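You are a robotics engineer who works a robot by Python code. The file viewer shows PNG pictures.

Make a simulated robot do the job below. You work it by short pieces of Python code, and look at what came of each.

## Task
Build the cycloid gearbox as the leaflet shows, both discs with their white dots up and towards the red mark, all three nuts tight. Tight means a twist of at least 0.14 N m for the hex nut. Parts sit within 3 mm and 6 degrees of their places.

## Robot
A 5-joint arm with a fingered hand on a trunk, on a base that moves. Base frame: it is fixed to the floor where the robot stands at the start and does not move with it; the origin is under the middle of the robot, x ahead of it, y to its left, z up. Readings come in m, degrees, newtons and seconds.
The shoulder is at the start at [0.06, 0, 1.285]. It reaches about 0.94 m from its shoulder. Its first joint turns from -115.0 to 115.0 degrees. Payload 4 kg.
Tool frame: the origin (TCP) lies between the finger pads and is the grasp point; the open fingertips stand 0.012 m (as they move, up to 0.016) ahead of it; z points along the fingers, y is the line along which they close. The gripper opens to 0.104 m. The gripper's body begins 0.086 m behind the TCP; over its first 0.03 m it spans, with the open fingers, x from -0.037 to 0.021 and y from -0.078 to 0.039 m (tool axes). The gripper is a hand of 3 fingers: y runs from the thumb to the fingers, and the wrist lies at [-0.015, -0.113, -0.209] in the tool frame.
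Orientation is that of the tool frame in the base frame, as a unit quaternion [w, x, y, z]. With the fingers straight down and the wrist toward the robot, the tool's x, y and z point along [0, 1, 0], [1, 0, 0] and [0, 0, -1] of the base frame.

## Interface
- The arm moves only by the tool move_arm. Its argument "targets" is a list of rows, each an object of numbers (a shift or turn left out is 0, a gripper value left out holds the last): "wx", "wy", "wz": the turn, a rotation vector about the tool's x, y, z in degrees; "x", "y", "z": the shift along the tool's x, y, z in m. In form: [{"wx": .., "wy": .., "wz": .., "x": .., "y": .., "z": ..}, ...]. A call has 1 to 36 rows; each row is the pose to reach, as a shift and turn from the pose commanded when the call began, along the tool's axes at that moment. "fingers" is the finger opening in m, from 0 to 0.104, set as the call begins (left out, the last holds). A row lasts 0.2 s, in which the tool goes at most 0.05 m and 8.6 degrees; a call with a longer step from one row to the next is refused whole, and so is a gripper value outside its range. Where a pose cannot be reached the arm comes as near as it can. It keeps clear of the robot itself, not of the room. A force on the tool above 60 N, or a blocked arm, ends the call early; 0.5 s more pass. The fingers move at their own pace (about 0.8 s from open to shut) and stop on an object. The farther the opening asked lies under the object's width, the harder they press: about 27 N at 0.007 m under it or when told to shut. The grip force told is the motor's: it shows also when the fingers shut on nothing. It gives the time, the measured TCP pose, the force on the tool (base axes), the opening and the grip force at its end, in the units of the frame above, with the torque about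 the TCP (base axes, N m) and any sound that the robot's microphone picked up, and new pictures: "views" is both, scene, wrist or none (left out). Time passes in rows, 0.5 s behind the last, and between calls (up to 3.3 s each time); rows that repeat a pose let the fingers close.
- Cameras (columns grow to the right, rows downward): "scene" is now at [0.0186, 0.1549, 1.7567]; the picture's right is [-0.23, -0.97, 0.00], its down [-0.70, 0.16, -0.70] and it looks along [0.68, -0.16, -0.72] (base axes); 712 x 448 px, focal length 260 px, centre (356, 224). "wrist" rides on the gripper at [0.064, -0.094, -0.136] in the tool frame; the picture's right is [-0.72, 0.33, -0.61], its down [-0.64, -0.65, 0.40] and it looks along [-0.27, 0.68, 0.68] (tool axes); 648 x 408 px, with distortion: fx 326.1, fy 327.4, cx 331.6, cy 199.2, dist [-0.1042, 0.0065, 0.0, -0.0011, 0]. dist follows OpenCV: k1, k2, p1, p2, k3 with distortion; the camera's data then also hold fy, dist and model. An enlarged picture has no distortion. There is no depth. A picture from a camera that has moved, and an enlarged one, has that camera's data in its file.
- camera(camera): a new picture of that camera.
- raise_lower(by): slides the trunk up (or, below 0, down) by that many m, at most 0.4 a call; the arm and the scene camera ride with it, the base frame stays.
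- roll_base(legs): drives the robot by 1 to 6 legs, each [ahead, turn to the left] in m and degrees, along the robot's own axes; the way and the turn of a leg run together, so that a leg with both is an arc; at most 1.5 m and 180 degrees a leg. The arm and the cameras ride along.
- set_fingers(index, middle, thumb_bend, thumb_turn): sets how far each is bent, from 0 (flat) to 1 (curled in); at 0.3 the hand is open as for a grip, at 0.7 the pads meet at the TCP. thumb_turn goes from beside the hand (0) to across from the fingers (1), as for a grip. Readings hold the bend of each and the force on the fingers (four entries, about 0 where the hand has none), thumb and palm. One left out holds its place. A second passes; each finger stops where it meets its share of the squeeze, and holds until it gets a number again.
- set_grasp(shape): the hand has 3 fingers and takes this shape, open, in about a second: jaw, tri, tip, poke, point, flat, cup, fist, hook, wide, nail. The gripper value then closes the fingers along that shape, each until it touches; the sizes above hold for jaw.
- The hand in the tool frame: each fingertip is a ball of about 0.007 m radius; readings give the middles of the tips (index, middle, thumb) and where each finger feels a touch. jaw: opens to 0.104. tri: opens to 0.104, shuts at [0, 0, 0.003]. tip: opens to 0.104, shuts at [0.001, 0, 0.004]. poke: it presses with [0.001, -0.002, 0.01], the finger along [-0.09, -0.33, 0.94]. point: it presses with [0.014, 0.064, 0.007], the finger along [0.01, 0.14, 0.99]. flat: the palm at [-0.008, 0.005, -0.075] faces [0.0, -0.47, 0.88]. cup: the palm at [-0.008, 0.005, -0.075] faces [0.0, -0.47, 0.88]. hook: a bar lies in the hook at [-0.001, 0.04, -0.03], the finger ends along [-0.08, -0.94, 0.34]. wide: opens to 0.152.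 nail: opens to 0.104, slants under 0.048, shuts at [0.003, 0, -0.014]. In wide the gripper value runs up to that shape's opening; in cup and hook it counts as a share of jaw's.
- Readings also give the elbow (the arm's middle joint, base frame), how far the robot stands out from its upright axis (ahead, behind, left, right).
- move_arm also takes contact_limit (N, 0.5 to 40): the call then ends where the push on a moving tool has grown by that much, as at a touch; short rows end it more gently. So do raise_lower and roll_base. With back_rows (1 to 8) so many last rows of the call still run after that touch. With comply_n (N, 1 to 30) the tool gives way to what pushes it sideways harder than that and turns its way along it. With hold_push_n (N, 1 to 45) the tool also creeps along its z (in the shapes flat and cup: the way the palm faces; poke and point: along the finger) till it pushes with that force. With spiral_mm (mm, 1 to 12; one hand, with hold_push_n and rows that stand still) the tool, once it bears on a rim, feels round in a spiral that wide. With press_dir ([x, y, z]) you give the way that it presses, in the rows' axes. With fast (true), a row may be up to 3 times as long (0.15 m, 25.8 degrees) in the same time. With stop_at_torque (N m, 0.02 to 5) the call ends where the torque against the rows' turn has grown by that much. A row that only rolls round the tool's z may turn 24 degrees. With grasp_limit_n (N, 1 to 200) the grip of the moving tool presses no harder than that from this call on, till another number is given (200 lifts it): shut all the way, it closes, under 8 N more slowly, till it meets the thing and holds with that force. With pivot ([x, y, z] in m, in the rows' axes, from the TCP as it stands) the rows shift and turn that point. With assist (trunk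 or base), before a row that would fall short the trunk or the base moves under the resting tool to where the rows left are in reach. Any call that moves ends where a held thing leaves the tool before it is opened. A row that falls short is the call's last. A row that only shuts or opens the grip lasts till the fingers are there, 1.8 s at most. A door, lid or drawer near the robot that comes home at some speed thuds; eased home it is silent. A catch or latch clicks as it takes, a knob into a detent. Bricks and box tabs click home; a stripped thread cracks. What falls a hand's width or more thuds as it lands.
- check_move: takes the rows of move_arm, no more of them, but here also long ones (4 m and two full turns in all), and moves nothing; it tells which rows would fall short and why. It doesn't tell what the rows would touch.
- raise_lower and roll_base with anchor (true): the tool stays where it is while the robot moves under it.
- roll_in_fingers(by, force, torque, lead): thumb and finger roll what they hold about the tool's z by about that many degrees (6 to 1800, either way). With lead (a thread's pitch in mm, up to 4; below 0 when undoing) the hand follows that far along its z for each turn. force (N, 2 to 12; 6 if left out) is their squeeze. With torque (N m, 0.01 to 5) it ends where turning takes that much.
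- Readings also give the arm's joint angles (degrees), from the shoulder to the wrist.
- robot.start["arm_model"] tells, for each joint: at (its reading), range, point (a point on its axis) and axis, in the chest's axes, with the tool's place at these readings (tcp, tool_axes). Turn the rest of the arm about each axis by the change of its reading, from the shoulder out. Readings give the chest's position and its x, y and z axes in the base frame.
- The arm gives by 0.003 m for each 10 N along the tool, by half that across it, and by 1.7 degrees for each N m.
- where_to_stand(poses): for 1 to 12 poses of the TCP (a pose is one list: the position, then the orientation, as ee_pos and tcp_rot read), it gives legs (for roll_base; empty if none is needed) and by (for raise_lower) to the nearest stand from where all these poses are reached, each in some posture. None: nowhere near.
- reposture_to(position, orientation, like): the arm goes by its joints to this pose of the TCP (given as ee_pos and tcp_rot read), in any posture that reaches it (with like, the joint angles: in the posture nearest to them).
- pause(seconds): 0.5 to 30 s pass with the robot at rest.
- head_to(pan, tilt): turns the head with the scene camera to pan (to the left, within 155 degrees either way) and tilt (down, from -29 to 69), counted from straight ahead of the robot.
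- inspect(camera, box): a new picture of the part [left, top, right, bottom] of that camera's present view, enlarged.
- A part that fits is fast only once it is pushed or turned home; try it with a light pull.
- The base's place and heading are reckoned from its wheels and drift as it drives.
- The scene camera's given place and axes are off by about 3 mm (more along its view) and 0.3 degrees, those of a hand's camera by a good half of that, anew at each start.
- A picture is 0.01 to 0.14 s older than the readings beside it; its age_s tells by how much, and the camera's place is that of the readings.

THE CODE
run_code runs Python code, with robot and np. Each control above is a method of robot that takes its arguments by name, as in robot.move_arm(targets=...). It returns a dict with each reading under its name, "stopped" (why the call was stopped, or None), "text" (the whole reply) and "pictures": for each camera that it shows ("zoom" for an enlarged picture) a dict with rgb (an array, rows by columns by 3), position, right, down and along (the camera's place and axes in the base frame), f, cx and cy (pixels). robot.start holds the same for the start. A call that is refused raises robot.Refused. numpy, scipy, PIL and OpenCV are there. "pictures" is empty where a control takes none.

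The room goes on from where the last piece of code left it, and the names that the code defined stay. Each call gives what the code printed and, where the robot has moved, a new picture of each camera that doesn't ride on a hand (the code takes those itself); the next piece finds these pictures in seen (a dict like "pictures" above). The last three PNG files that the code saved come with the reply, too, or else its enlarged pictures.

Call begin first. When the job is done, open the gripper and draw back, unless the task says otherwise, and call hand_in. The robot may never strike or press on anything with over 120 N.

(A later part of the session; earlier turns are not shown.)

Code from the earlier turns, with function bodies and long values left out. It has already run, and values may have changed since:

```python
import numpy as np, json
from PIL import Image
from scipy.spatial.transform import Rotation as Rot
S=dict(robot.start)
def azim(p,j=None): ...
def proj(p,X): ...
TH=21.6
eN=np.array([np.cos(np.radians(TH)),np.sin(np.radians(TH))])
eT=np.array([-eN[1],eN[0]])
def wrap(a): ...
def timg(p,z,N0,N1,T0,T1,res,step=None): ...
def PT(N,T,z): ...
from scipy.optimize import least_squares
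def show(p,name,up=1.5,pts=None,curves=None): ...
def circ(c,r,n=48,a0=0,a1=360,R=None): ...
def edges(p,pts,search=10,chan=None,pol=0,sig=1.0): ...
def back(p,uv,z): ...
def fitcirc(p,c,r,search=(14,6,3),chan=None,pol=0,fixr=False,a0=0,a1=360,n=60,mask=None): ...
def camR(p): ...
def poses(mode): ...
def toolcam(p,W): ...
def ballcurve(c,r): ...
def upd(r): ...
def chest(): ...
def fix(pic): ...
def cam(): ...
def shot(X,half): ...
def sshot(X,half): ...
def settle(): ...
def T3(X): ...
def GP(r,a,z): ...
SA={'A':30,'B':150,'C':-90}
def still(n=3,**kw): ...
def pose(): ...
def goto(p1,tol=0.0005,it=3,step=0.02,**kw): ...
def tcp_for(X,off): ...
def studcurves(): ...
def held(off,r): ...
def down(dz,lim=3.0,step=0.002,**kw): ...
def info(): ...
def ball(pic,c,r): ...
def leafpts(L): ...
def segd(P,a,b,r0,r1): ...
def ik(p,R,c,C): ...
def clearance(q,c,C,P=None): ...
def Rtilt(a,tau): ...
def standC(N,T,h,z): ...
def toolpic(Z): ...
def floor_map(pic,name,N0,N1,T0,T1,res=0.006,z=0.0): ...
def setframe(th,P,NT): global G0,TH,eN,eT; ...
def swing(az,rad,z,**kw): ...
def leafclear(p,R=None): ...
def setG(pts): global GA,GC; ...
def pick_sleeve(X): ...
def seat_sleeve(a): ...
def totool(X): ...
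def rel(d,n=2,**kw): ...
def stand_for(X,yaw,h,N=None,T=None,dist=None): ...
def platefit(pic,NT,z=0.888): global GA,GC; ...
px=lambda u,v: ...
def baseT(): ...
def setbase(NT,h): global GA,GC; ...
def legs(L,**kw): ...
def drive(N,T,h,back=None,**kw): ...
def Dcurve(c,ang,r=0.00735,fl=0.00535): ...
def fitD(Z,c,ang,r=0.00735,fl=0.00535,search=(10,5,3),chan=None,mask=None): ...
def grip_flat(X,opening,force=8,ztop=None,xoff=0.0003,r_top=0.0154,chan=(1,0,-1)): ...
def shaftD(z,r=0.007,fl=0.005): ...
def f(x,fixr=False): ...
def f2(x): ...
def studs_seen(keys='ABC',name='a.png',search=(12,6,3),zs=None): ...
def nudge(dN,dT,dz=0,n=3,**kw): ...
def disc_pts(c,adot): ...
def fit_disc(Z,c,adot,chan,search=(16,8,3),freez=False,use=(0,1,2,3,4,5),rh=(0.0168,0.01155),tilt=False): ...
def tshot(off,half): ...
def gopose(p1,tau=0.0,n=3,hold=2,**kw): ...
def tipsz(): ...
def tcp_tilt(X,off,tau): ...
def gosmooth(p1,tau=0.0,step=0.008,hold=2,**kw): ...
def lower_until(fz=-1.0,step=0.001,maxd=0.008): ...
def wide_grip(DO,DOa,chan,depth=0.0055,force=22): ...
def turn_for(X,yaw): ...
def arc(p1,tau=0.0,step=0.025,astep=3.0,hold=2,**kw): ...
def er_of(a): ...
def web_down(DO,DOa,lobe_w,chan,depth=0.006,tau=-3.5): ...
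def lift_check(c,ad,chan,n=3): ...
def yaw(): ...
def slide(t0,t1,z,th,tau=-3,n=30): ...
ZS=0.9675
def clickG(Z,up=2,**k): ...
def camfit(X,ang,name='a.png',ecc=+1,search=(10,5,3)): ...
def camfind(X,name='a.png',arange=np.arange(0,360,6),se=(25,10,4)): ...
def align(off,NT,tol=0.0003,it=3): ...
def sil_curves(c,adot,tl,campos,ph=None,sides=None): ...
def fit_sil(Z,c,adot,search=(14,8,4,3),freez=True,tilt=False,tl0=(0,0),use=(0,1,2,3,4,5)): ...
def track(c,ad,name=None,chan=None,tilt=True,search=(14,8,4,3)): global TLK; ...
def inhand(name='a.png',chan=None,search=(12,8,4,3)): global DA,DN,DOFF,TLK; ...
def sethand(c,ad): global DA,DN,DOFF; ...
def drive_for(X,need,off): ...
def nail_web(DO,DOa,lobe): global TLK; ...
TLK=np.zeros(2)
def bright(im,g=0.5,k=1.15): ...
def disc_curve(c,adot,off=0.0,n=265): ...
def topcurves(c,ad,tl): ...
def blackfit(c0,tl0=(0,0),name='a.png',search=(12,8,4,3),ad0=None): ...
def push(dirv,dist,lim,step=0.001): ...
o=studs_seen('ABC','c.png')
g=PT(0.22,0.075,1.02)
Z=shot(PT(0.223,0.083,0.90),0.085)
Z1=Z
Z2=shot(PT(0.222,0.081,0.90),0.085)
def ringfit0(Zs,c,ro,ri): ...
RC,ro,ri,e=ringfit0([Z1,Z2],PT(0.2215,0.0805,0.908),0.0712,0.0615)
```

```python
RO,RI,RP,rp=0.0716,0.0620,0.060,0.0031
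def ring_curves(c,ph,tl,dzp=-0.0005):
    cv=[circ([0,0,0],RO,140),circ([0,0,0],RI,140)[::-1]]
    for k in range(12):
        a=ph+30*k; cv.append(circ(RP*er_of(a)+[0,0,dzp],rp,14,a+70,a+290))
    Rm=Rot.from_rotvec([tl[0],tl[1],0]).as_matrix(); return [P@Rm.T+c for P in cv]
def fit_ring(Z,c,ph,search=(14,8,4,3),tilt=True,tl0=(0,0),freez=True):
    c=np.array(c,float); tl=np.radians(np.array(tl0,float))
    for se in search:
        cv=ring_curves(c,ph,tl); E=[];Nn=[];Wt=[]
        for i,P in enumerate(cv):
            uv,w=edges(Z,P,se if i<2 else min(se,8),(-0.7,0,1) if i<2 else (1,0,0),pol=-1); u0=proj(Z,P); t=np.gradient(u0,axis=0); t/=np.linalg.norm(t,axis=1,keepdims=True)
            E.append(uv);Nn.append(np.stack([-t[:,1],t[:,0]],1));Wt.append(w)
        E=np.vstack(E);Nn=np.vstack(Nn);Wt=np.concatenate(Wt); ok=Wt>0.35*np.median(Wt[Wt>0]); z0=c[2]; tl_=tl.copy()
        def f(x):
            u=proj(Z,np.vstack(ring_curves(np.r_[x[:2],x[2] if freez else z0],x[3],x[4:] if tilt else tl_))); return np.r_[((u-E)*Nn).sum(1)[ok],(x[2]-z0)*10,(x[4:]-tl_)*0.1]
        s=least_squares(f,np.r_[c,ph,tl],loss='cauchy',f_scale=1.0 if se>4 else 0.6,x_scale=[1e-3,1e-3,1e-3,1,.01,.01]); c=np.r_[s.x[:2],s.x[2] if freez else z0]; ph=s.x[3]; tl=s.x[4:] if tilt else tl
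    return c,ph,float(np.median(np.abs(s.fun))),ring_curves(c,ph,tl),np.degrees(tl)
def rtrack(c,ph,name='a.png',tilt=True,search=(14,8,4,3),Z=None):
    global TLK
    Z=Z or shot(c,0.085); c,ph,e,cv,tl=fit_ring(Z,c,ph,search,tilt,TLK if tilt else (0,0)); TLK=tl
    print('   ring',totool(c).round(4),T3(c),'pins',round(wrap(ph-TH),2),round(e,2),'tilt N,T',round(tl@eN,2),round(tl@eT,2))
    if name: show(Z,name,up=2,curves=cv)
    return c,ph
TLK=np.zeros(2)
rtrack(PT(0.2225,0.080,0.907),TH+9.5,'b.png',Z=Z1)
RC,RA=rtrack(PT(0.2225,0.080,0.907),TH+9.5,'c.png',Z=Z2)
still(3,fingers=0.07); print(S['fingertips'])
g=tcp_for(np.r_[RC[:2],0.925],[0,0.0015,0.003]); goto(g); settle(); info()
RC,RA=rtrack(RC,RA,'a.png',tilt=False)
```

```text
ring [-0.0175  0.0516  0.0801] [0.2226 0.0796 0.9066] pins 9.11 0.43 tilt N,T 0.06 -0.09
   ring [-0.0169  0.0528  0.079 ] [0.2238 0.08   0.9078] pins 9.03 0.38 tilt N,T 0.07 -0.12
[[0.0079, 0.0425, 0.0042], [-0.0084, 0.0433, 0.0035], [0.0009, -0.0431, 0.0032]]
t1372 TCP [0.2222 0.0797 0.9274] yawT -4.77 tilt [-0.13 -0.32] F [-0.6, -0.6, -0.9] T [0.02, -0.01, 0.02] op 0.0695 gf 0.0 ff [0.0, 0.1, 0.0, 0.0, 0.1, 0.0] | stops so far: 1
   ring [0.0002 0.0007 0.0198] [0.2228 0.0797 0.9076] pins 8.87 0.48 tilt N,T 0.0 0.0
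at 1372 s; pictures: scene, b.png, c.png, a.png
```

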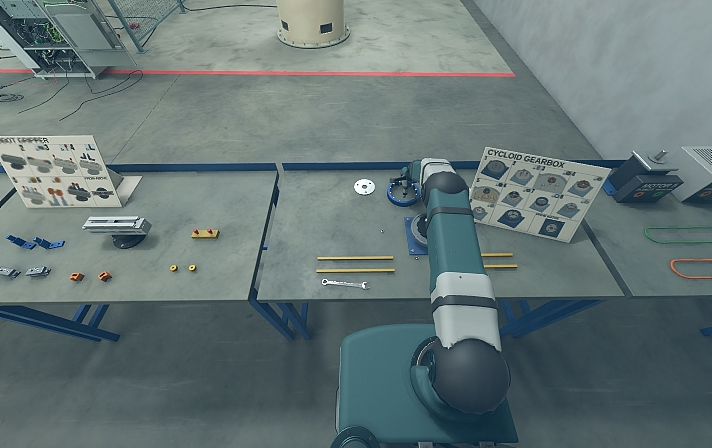

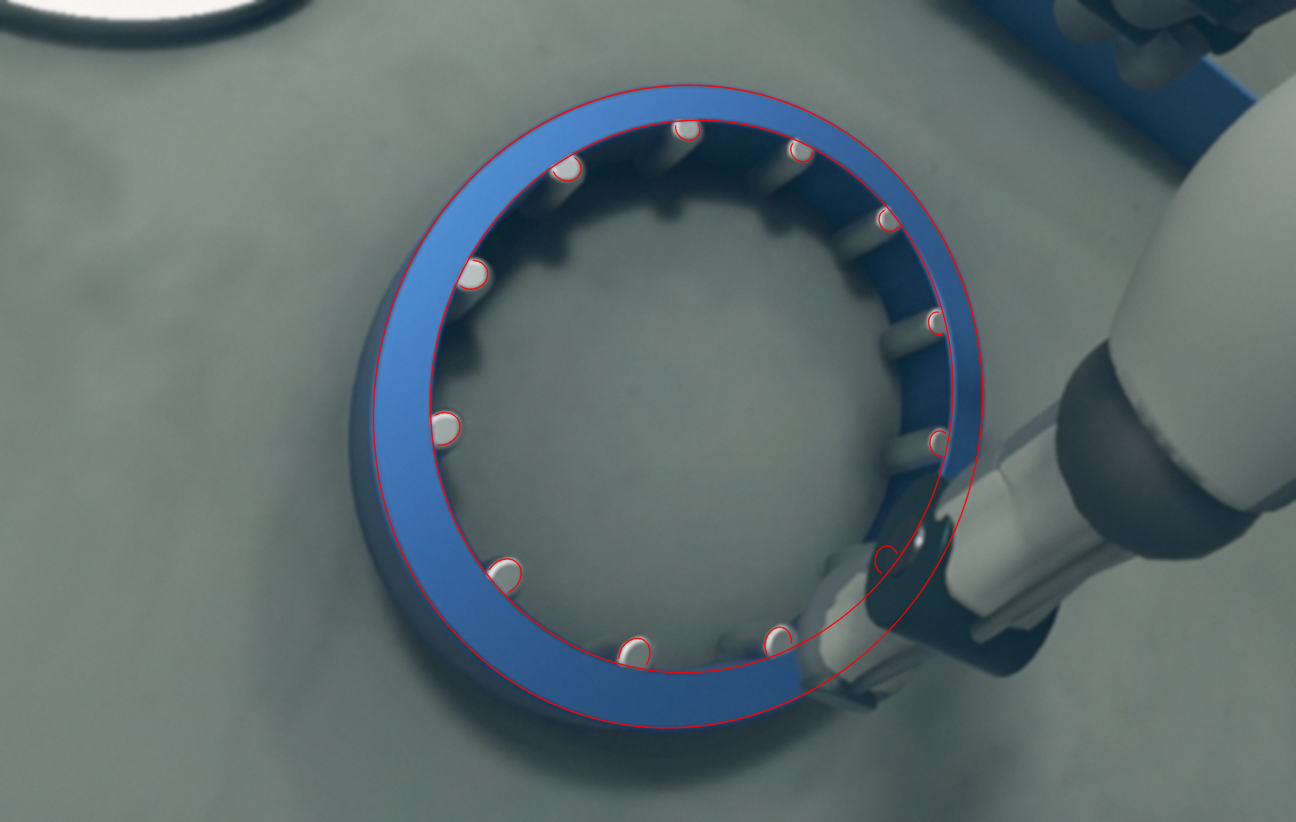

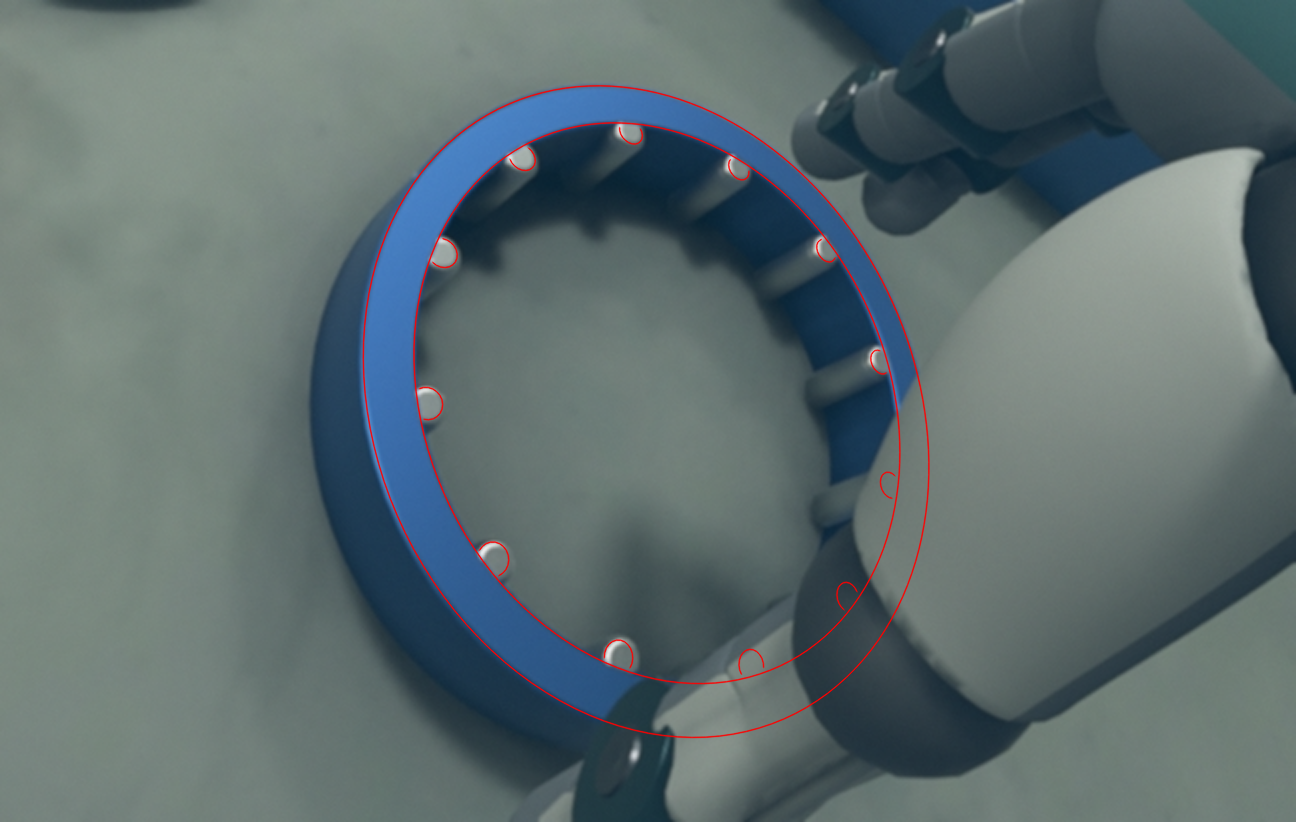

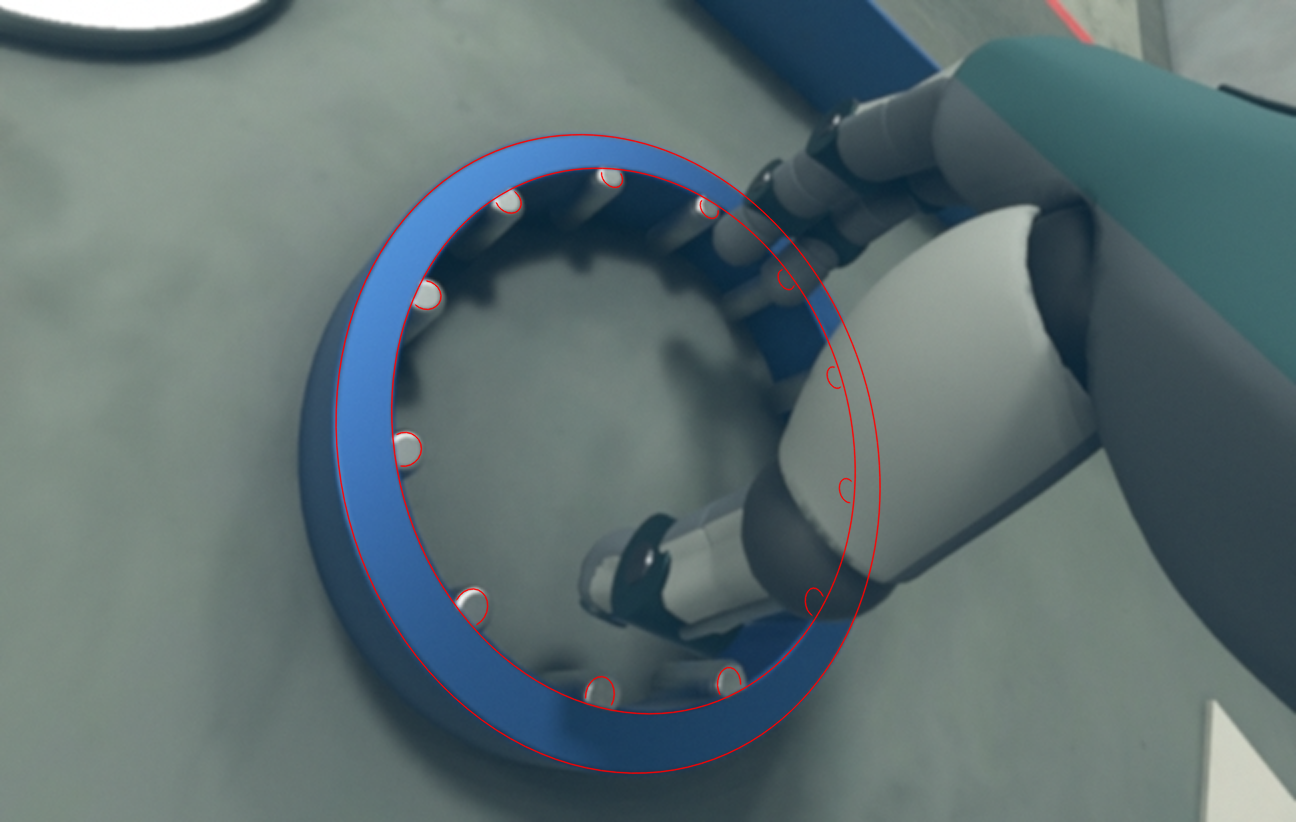

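```python
t=totool(RC); rel([t[0],t[1]-0.0015,0],2)
r=down(pose()[0][2]-0.9005,lim=2.5,step=0.003); info(); print(tipsz())
for o in (0.086,0.094,0.099,0.104):
    r=still(5,fingers=o); info(); print(S['fingertips'],S.get('touch'))
RC,RA=rtrack(RC,RA,'a.png')
```

```text
t1375 TCP [0.2222 0.0799 0.9017] yawT -4.74 tilt [-0.08 -0.19] F [0.1, -0.3, 1.1] T [-0.02, -0.03, 0.02] op 0.0695 gf 0.0 ff [0.1, 1.3, 0.0, 0.0, 0.1, 0.1] | stops so far: 1
[0.8973, 0.8972, 0.8986]
t1376 TCP [0.2226 0.0796 0.8999] yawT -4.79 tilt [-0.11 -0.18] F [1.1, -0.3, 0.8] T [0.0, -0.02, -0.05] op 0.0826 gf 0.1 ff [0.0, 0.1, 0.0, 0.0, 0.0, 0.1] | stops so far: 1
[[0.0075, 0.0448, 0.0056], [-0.0088, 0.0457, 0.0037], [0.0002, -0.0414, 0.0048]] [None, [-0.014, 0.0571, -0.0049], None]
t1378 TCP [0.2231 0.0796 0.9012] yawT -4.66 tilt [-0.18  0.42] F [-0.7, -0.2, 2.2] T [-0.05, -0.42, 0.01] op 0.091 gf 0.1 ff [5.1, 10.4, 0.0, 0.1, 14.2, 0.1] | stops so far: 1
[[0.0089, 0.0524, 0.0049], [-0.0091, 0.0525, 0.0037], [0.0003, -0.0483, 0.0043]] [[0.0128, 0.0576, 0.0019], [-0.0088, 0.0656, -0.0062], [0.0041, -0.0567, 0.003]]
t1380 TCP [0.2226 0.0796 0.9013] yawT -4.75 tilt [-0.14  0.51] F [-2.5, -0.7, 2.7] T [0.04, -0.48, 0.03] op 0.0963 gf 0.1 ff [15.8, 13.0, 0.0, 0.1, 26.5, 0.1] | stops so far: 1
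[[0.0082, 0.0549, 0.0044], [-0.009, 0.0573, 0.0041], [0.0008, -0.0481, 0.0055]] [[0.0114, 0.06, 0.0012], [-0.0101, 0.0676, -0.0048], [0.0042, -0.0552, 0.0049]]
t1387 TCP [0.2217 0.08   0.9017] yawT -4.75 tilt [-0.13 -0.17] F [-1.8, -0.4, 3.8] T [-0.02, -0.01, 0.02] op 0.0978 gf 0.2 ff [19.6, 24.1, 0.0, 0.1, 38.9, 0.0] | stops so far: 1
[[0.0079, 0.0574, 0.0019], [-0.0093, 0.0594, 0.0039], [0.0014, -0.0456, 0.0056]] [[0.0125, 0.0627, 0.0081], [-0.0094, 0.0694, -0.0048], [0.0054, -0.0519, 0.003]]
   ring [-0.0006  0.0086 -0.006 ] [0.2303 0.0787 0.9077] pins 7.75 0.46 tilt N,T 0.12 0.06
at 1387 s; pictures: scene, a.png
```

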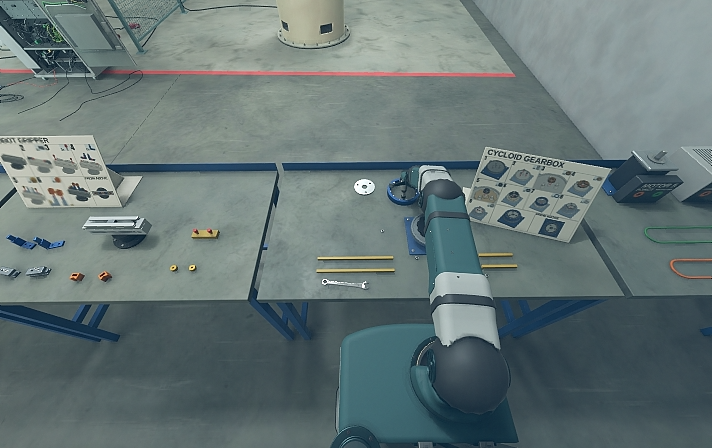

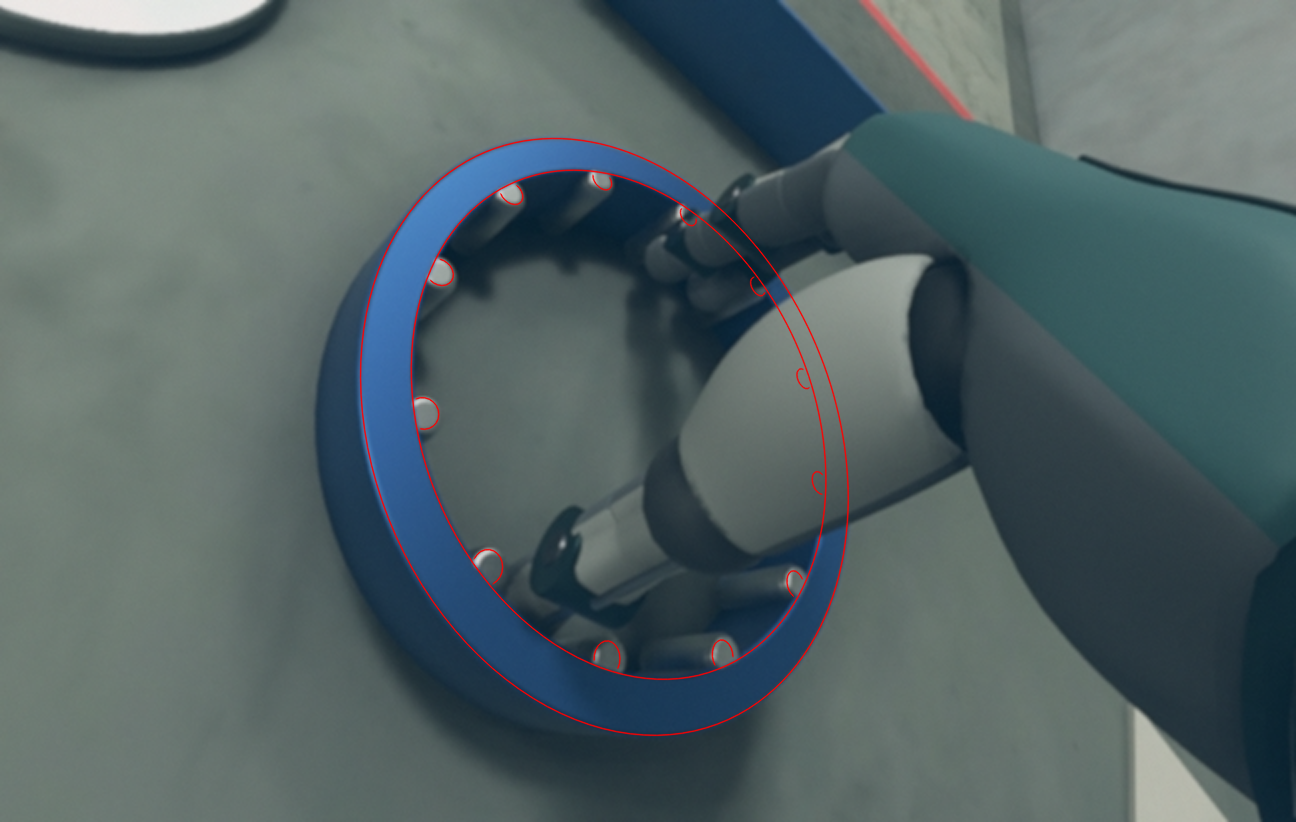

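```python
for k in range(4):
    p,R=pose(); u=R.T@[0,0,1.0]
    r=upd(robot.move_arm(targets=[dict(zip('xyz',map(float,u*d))) for d in (0.001,0.0025,0.004,0.004,0.004)])); info(); print(S['fingertips'],S.get('touch'))
    RC,RA=rtrack(RC+[0,0,0.003],RA,'a.png')
    if r['stopped']: break
```

```text
t1388 TCP [0.2209 0.0787 0.9025] yawT -4.79 tilt [-0.19 -0.38] F [0.0, -0.7, -3.9] T [-0.03, 0.03, -0.03] op 0.0982 gf 0.1 ff [16.8, 19.9, 0.0, 0.0, 34.4, 0.1] | stops so far: 1
[[0.0079, 0.0574, 0.0019], [-0.0093, 0.0607, 0.003], [0.0, -0.0444, 0.0052]] [[0.0118, 0.063, 0.0083], [-0.0105, 0.069, -0.0048], [0.0044, -0.0526, 0.0034]]
   ring [-0.0015  0.0094 -0.0061] [0.2302 0.0764 0.9085] pins 8.49 0.47 tilt N,T 0.9 0.15
t1390 TCP [0.2222 0.0784 0.9081] yawT -4.78 tilt [-0.22 -0.27] F [0.2, -0.2, -2.6] T [-0.1, 0.04, 0.02] op 0.0983 gf 0.0 ff [15.8, 17.8, 0.0, 0.0, 31.5, 0.0] | stops so far: 1
[[0.0092, 0.0548, 0.0043], [-0.0086, 0.0605, 0.0037], [-0.0007, -0.0457, 0.005]] [[0.0118, 0.0622, 0.0079], [-0.011, 0.0676, -0.0036], [0.0043, -0.0545, 0.0029]]
   ring [-0.002   0.008  -0.0053] [0.23   0.0757 0.9133] pins 8.41 0.48 tilt N,T 4.05 0.6
t1391 TCP [0.2221 0.0804 0.9108] yawT -4.82 tilt [-0.06 -0.36] F [-0.5, 1.1, -4.5] T [-0.02, 0.0, -0.01] op 0.0983 gf 0.2 ff [19.8, 13.6, 0.0, 0.1, 31.4, 0.0] | stops so far: 1
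[[0.0092, 0.0548, 0.0043], [-0.0086, 0.0605, 0.0037], [-0.0007, -0.0457, 0.005]] [[0.0124, 0.0604, 0.0076], [-0.011, 0.0668, -0.0012], [0.0044, -0.0537, 0.0032]]
   ring [-0.0025  0.0077 -0.0049] [0.2296 0.0772 0.9157] pins 8.1 0.46 tilt N,T 6.17 0.73
t1393 TCP [0.2219 0.0794 0.9151] yawT -4.74 tilt [-0.1  -0.36] F [0.5, 0.3, -4.0] T [-0.03, 0.04, -0.04] op 0.0982 gf 0.2 ff [19.2, 10.9, 0.0, 0.1, 29.8, 0.0] | stops so far: 1
[[0.0092, 0.0548, 0.0043], [-0.0086, 0.0605, 0.0037], [0.0019, -0.0453, 0.005]] [[0.0114, 0.0613, 0.0068], [-0.0093, 0.0694, -0.0021], [0.0054, -0.054, 0.0028]]
   ring [-0.0019  0.0076 -0.0041] [0.2294 0.0769 0.9192] pins 7.65 0.5 tilt N,T 8.97 0.31
at 1393 s; pictures: scene, a.png
```

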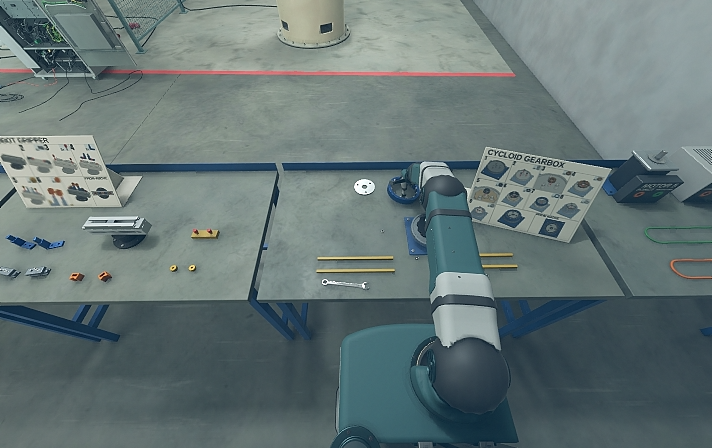

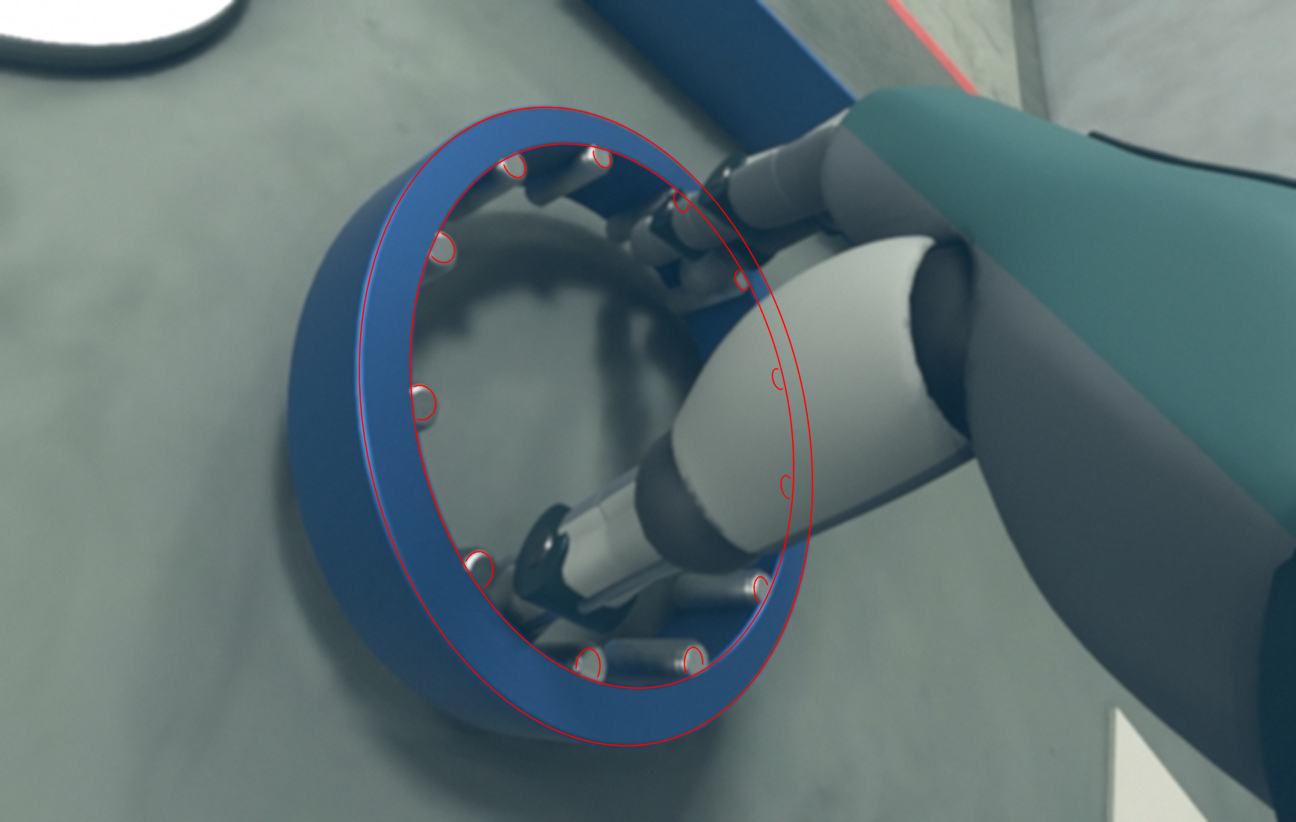

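```python
r=down(0.0125,lim=5,step=0.0015); info(); r=still(6,fingers=0.078); info()
TLK=np.zeros(2); RC,RA=rtrack(np.r_[RC[:2],0.9076],RA,None,tilt=False)
t=totool(RC); rel([t[0]-0.001,t[1]-0.007,0],3)
r=down(pose()[0][2]-0.8955,lim=2.5,step=0.002); info(); print(tipsz())
for o in (0.09,0.096,0.1):
    r=still(4,fingers=o); info(); print(S['fingertips'],S.get('touch'))
RC,RA=rtrack(RC,RA,'b.png')
for k in range(3):
    p,R=pose(); u=R.T@[0,0,1.0]
    r=upd(robot.move_arm(targets=[dict(zip('xyz',map(float,u*d))) for d in (0.001,0.0025,0.004,0.004,0.004)])); info(); print(S['fingertips'],S.get('touch'))
    RC,RA=rtrack(RC+[0,0,0.003],RA,'a.png')
    if r['stopped']: break
```

```text
t1395 TCP [0.2226 0.0776 0.905 ] yawT -4.68 tilt [-0.22  0.43] F [-1.3, 0.6, 2.0] T [-0.1, -0.42, 0.01] op 0.0982 gf 0.1 ff [20.1, 12.3, 0.0, 0.0, 28.5, 0.0] | stops so far: 1
t1397 TCP [0.2224 0.0793 0.9038] yawT -4.79 tilt [-0.13 -0.32] F [0.4, 0.3, -0.4] T [-0.01, 0.01, -0.02] op 0.0799 gf 0.0 ff [0.0, 0.1, 0.0, 0.0, 0.0, 0.0] | stops so far: 1
   ring [-0.0022  0.0026 -0.004 ] [0.2248 0.0769 0.9078] pins 8.15 0.47 tilt N,T 0.0 0.0
t1399 TCP [0.2185 0.077  0.9013] yawT -4.77 tilt [-0.26 -0.18] F [0.1, 0.9, 1.0] T [-0.02, -0.04, 0.07] op 0.0783 gf 0.1 ff [0.1, 1.7, 0.0, 0.0, 1.6, 0.0] | stops so far: 1
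stopped in row 4: touch
[0.8971, 0.8973, 0.8984]
t1400 TCP [0.2172 0.0758 0.9012] yawT -4.84 tilt [-0.26 -0.25] F [0.1, 0.7, -0.1] T [0.01, 0.0, 0.01] op 0.0868 gf 0.0 ff [0.0, 0.8, 0.0, 0.1, 0.0, 0.0] | stops so far: 1
[[0.0086, 0.0455, 0.005], [-0.0087, 0.047, 0.0039], [0.0007, -0.0439, 0.0048]] [None, [-0.0143, 0.0603, -0.0062], None]
t1402 TCP [0.2178 0.0755 0.9026] yawT -4.76 tilt [-0.36  0.31] F [-1.3, 1.4, 2.7] T [-0.04, -0.42, 0.07] op 0.0913 gf 0.1 ff [3.4, 10.9, 0.0, 0.0, 12.1, 0.1] | stops so far: 1
[[0.0087, 0.0522, 0.0054], [-0.0096, 0.054, 0.0036], [0.0021, -0.0478, 0.0028]] [[0.0119, 0.0594, 0.0094], [-0.0083, 0.0654, -0.0048], [0.0032, -0.0557, 0.0]]
t1406 TCP [0.2188 0.0758 0.9022] yawT -4.92 tilt [-0.29  0.46] F [2.4, -0.6, 2.9] T [0.02, -0.38, -0.03] op 0.0973 gf 0.1 ff [16.7, 12.6, 0.1, 0.0, 29.2, 0.1] | stops so far: 1
[[0.0087, 0.0522, 0.0054], [-0.0093, 0.0548, 0.0036], [-0.0004, -0.0473, 0.0049]] [[0.0124, 0.0591, 0.009], [-0.01, 0.0657, -0.0052], [0.0039, -0.0562, 0.0051]]
   ring [-0.0006  0.0053 -0.0058] [0.224  0.0749 0.908 ] pins 7.51 0.5 tilt N,T -0.01 -0.02
t1407 TCP [0.2175 0.0763 0.9035] yawT -4.81 tilt [-0.3  -0.27] F [0.1, 0.7, -3.6] T [-0.09, 0.01, -0.01] op 0.0973 gf 0.1 ff [19.0, 13.2, 0.0, 0.0, 30.7, 0.0] | stops so far: 1
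[[0.0088, 0.0547, 0.0038], [-0.0088, 0.057, 0.0038], [0.0025, -0.0474, 0.0052]] [[0.0124, 0.0612, 0.0078], [-0.0104, 0.0671, -0.004], [0.0058, -0.055, 0.0034]]
   ring [ 0.0006  0.0067 -0.0056] [0.2243 0.0764 0.9091] pins 6.31 0.45 tilt N,T 0.69 0.24
t1409 TCP [0.2182 0.077  0.9069] yawT -4.80 tilt [-0.26 -0.27] F [-0.2, -0.4, -3.6] T [-0.04, -0.02, 0.02] op 0.0966 gf 0.1 ff [18.9, 14.1, 0.1, 0.0, 31.7, 0.0] | stops so far: 1
[[0.0086, 0.0534, 0.0044], [-0.0086, 0.0558, 0.0041], [-0.0001, -0.0483, 0.0045]] [[0.0126, 0.0584, 0.0078], [-0.0099, 0.0657, -0.0031], [0.0038, -0.0563, 0.0019]]
   ring [-0.0007  0.0052 -0.005 ] [0.2233 0.0759 0.9118] pins 7.26 0.51 tilt N,T 2.57 0.63
t1410 TCP [0.2171 0.0771 0.9118] yawT -4.80 tilt [-0.21 -0.39] F [-0.1, 0.7, -4.7] T [-0.03, 0.04, -0.01] op 0.097 gf 0.0 ff [20.4, 13.3, 0.0, 0.0, 32.7, 0.0] | stops so far: 1
[[0.0092, 0.0545, 0.0051], [-0.0087, 0.0569, 0.0037], [0.0006, -0.0482, 0.0055]] [[0.0122, 0.0591, 0.008], [-0.0096, 0.0662, -0.0022], [0.0043, -0.0556, 0.0021]]
   ring [-0.0008  0.0052 -0.0042] [0.2222 0.0758 0.916 ] pins 6.55 0.48 tilt N,T 6.3 0.49
at 1410 s; pictures: scene, b.png, a.png
```

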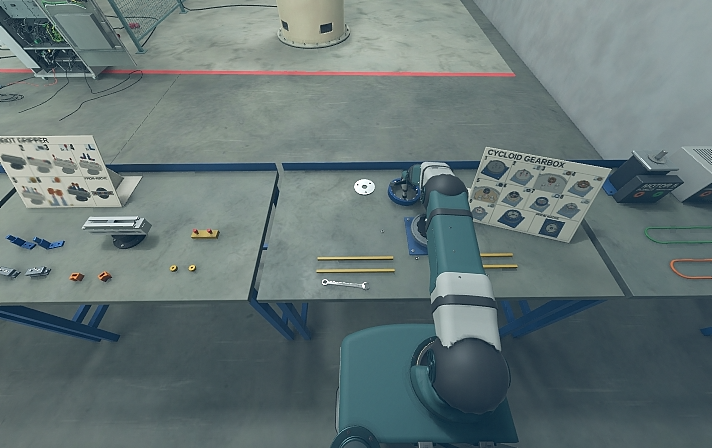

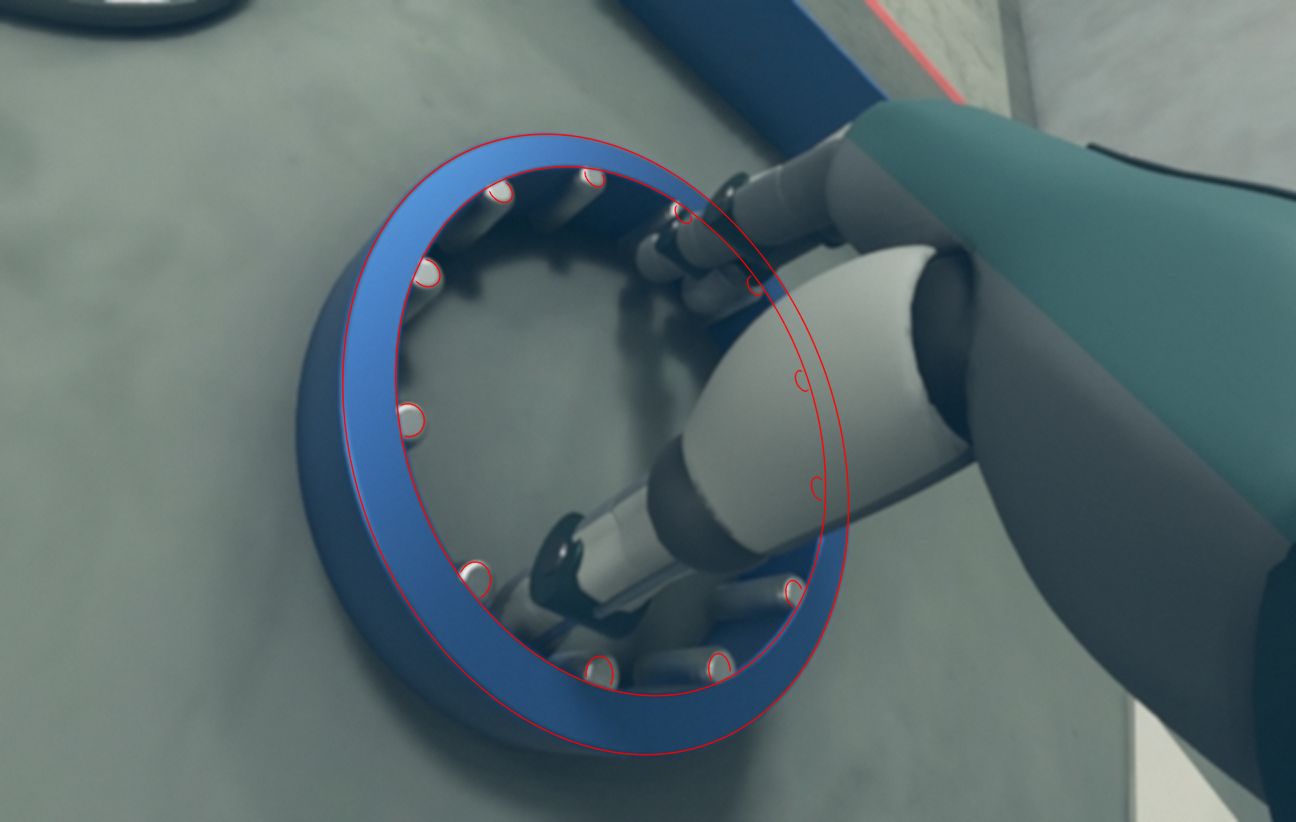

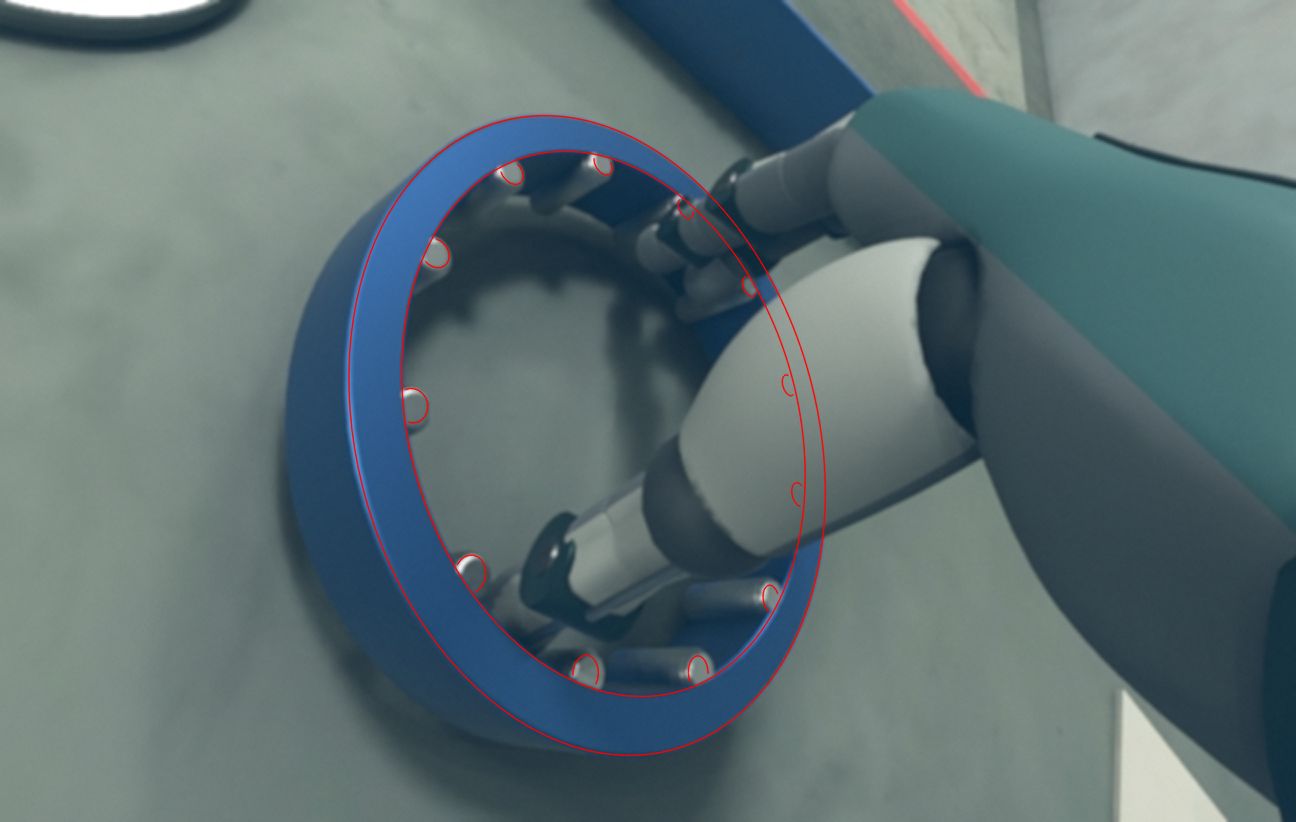

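```python
r=down(0.009,lim=5,step=0.0015); info(); r=still(6,fingers=0.07); info()
down(-0.035,lim=4,step=0.005); upd(robot.set_grasp(shape='tip')); still(4,fingers=0.08); print(S['fingertips'])
TLK=np.zeros(2); RC,RA=rtrack(np.r_[RC[:2],0.9076],RA,None,tilt=False)
def ring_grip(xo,ztcp,ops=(0.094,0.099,0.104),n=3):
    global RC,RA,TLK
    for k in range(2):
        t=totool(RC); rel([t[0]-xo,t[1]-0.001,0],3)
    r=down(pose()[0][2]-ztcp,lim=2.5,step=0.003); info(); print(tipsz())
    for o in ops:
        r=still(4,fingers=o); info(); print(S['fingertips'],S.get('touch'))
    RC,RA=rtrack(RC,RA,'b.png')
    for k in range(n):
        p,R=pose(); u=R.T@[0,0,1.0]
        r=upd(robot.move_arm(targets=[dict(zip('xyz',map(float,u*d))) for d in (0.001,0.0025,0.004,0.004,0.004)])); info(); print(S['fingertips'],S.get('touch'))
        RC,RA=rtrack(RC+[0,0,0.003],RA,'a.png')
        if r['stopped']: break
ring_grip(0.0015,0.9015)
```

```text
t1412 TCP [0.2175 0.0764 0.904 ] yawT -4.64 tilt [-0.43  0.39] F [0.8, 0.9, 2.4] T [-0.16, -0.5, 0.1] op 0.0979 gf 0.0 ff [18.5, 16.4, 0.0, 0.0, 32.6, 0.0] | stops so far: 1
t1414 TCP [0.2163 0.0777 0.9031] yawT -4.85 tilt [-0.17 -0.32] F [0.1, 0.5, 0.8] T [0.0, -0.01, -0.01] op 0.0686 gf 0.0 ff [0.0, 0.0, 0.0, 0.1, 0.1, 0.0] | stops so far: 1
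[[-0.0001, 0.0472, 0.004], [-0.0087, -0.0033, -0.0467], [-0.0002, -0.0486, 0.0033]]
   ring [-0.0015  0.0035  0.0309] [0.2206 0.0759 0.9078] pins 7.32 0.44 tilt N,T 0.0 0.0
t1423 TCP [0.2202 0.0734 0.9026] yawT -4.92 tilt [-0.34 -0.32] F [-0.5, 0.5, -0.5] T [0.03, 0.03, -0.01] op 0.0774 gf 0.1 ff [0.0, 0.0, 0.0, 0.0, 0.0, 0.0] | stops so far: 1
[0.8984, 0.9494, 0.8996]
t1424 TCP [0.2206 0.0734 0.9029] yawT -4.92 tilt [-0.34 -0.33] F [1.5, 0.4, 0.2] T [0.01, -0.01, -0.01] op 0.0916 gf 0.0 ff [0.0, 0.0, 0.1, 0.1, 1.5, 0.0] | stops so far: 1
[[0.0003, 0.0543, 0.0042], [-0.0087, -0.0033, -0.0467], [0.0003, -0.054, 0.0028]] [None, None, [0.0039, -0.0622, 0.0013]]
t1428 TCP [0.2196 0.073  0.9029] yawT -4.95 tilt [-0.31 -0.47] F [-1.3, 0.3, 0.7] T [-0.01, 0.1, -0.01] op 0.09 gf 0.0 ff [6.2, 0.0, 0.0, 0.0, 4.7, 0.0] | stops so far: 1
[[0.0003, 0.0543, 0.0042], [-0.0087, -0.0033, -0.0467], [-0.0001, -0.0541, 0.0019]] [[0.0015, 0.0614, 0.0056], None, [0.0031, -0.0618, 0.0016]]
t1434 TCP [0.2211 0.0742 0.9032] yawT -4.87 tilt [-0.37 -0.23] F [0.6, -0.4, -0.5] T [0.0, 0.03, -0.01] op 0.0888 gf 0.1 ff [0.4, 0.0, 0.2, 0.0, 1.4, 0.0] | stops so far: 1
[[-0.0003, 0.0551, 0.0038], [-0.0087, -0.0033, -0.0467], [0.004, -0.0529, 0.0024]] [[-0.002, 0.0612, 0.0071], None, [0.0083, -0.0608, 0.0009]]
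   ring [ 0.0032  0.0002 -0.0051] [0.2215 0.0774 0.9082] pins 6.58 0.43 tilt N,T 0.11 0.02
t1436 TCP [0.2196 0.0735 0.9052] yawT -4.92 tilt [-0.39 -0.45] F [-0.9, -0.2, -1.8] T [0.01, 0.12, -0.05] op 0.0914 gf 0.0 ff [4.5, 0.1, 0.0, 0.0, 3.7, 0.1] | stops so far: 1
[[0.0, 0.0586, 0.002], [-0.0087, -0.0033, -0.0467], [0.0027, -0.0501, 0.001]] [[0.0006, 0.0645, 0.0059], None, [0.0058, -0.0574, 0.0021]]
   ring [ 0.0032  0.0032 -0.0026] [0.2231 0.0764 0.9077] pins 6.76 0.39 tilt N,T 0.23 0.11
t1438 TCP [0.2204 0.0743 0.9104] yawT -4.85 tilt [-0.32 -0.41] F [-1.6, 0.0, 0.0] T [-0.02, 0.09, 0.0] op 0.0913 gf 0.1 ff [3.6, 0.1, 0.0, 0.0, 2.8, 0.1] | stops so far: 1
[[0.0, 0.0588, 0.0022], [-0.0087, -0.0033, -0.0467], [0.0025, -0.0493, 0.0024]] [[0.0003, 0.065, 0.0053], None, [0.0072, -0.0574, 0.0041]]
   ring [0.0027 0.004  0.0025] [0.2246 0.0767 0.9078] pins 6.95 0.4 tilt N,T 0.24 0.08
t1440 TCP [0.2205 0.0746 0.913 ] yawT -4.85 tilt [-0.31 -0.35] F [1.0, 0.5, -1.2] T [0.02, 0.01, -0.01] op 0.0911 gf 0.0 ff [1.9, 0.1, 0.0, 0.0, 2.0, 0.1] | stops so far: 1
[[0.0004, 0.0577, 0.001], [-0.0087, -0.0033, -0.0467], [0.0037, -0.0515, 0.0016]] [[0.0021, 0.0663, 0.006], None, [0.0072, -0.057, 0.0061]]
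   ring [0.0025 0.0037 0.0054] [0.2244 0.0767 0.9076] pins 6.97 0.4 tilt N,T 0.28 0.04
at 1440 s; pictures: scene, b.png, a.png
```

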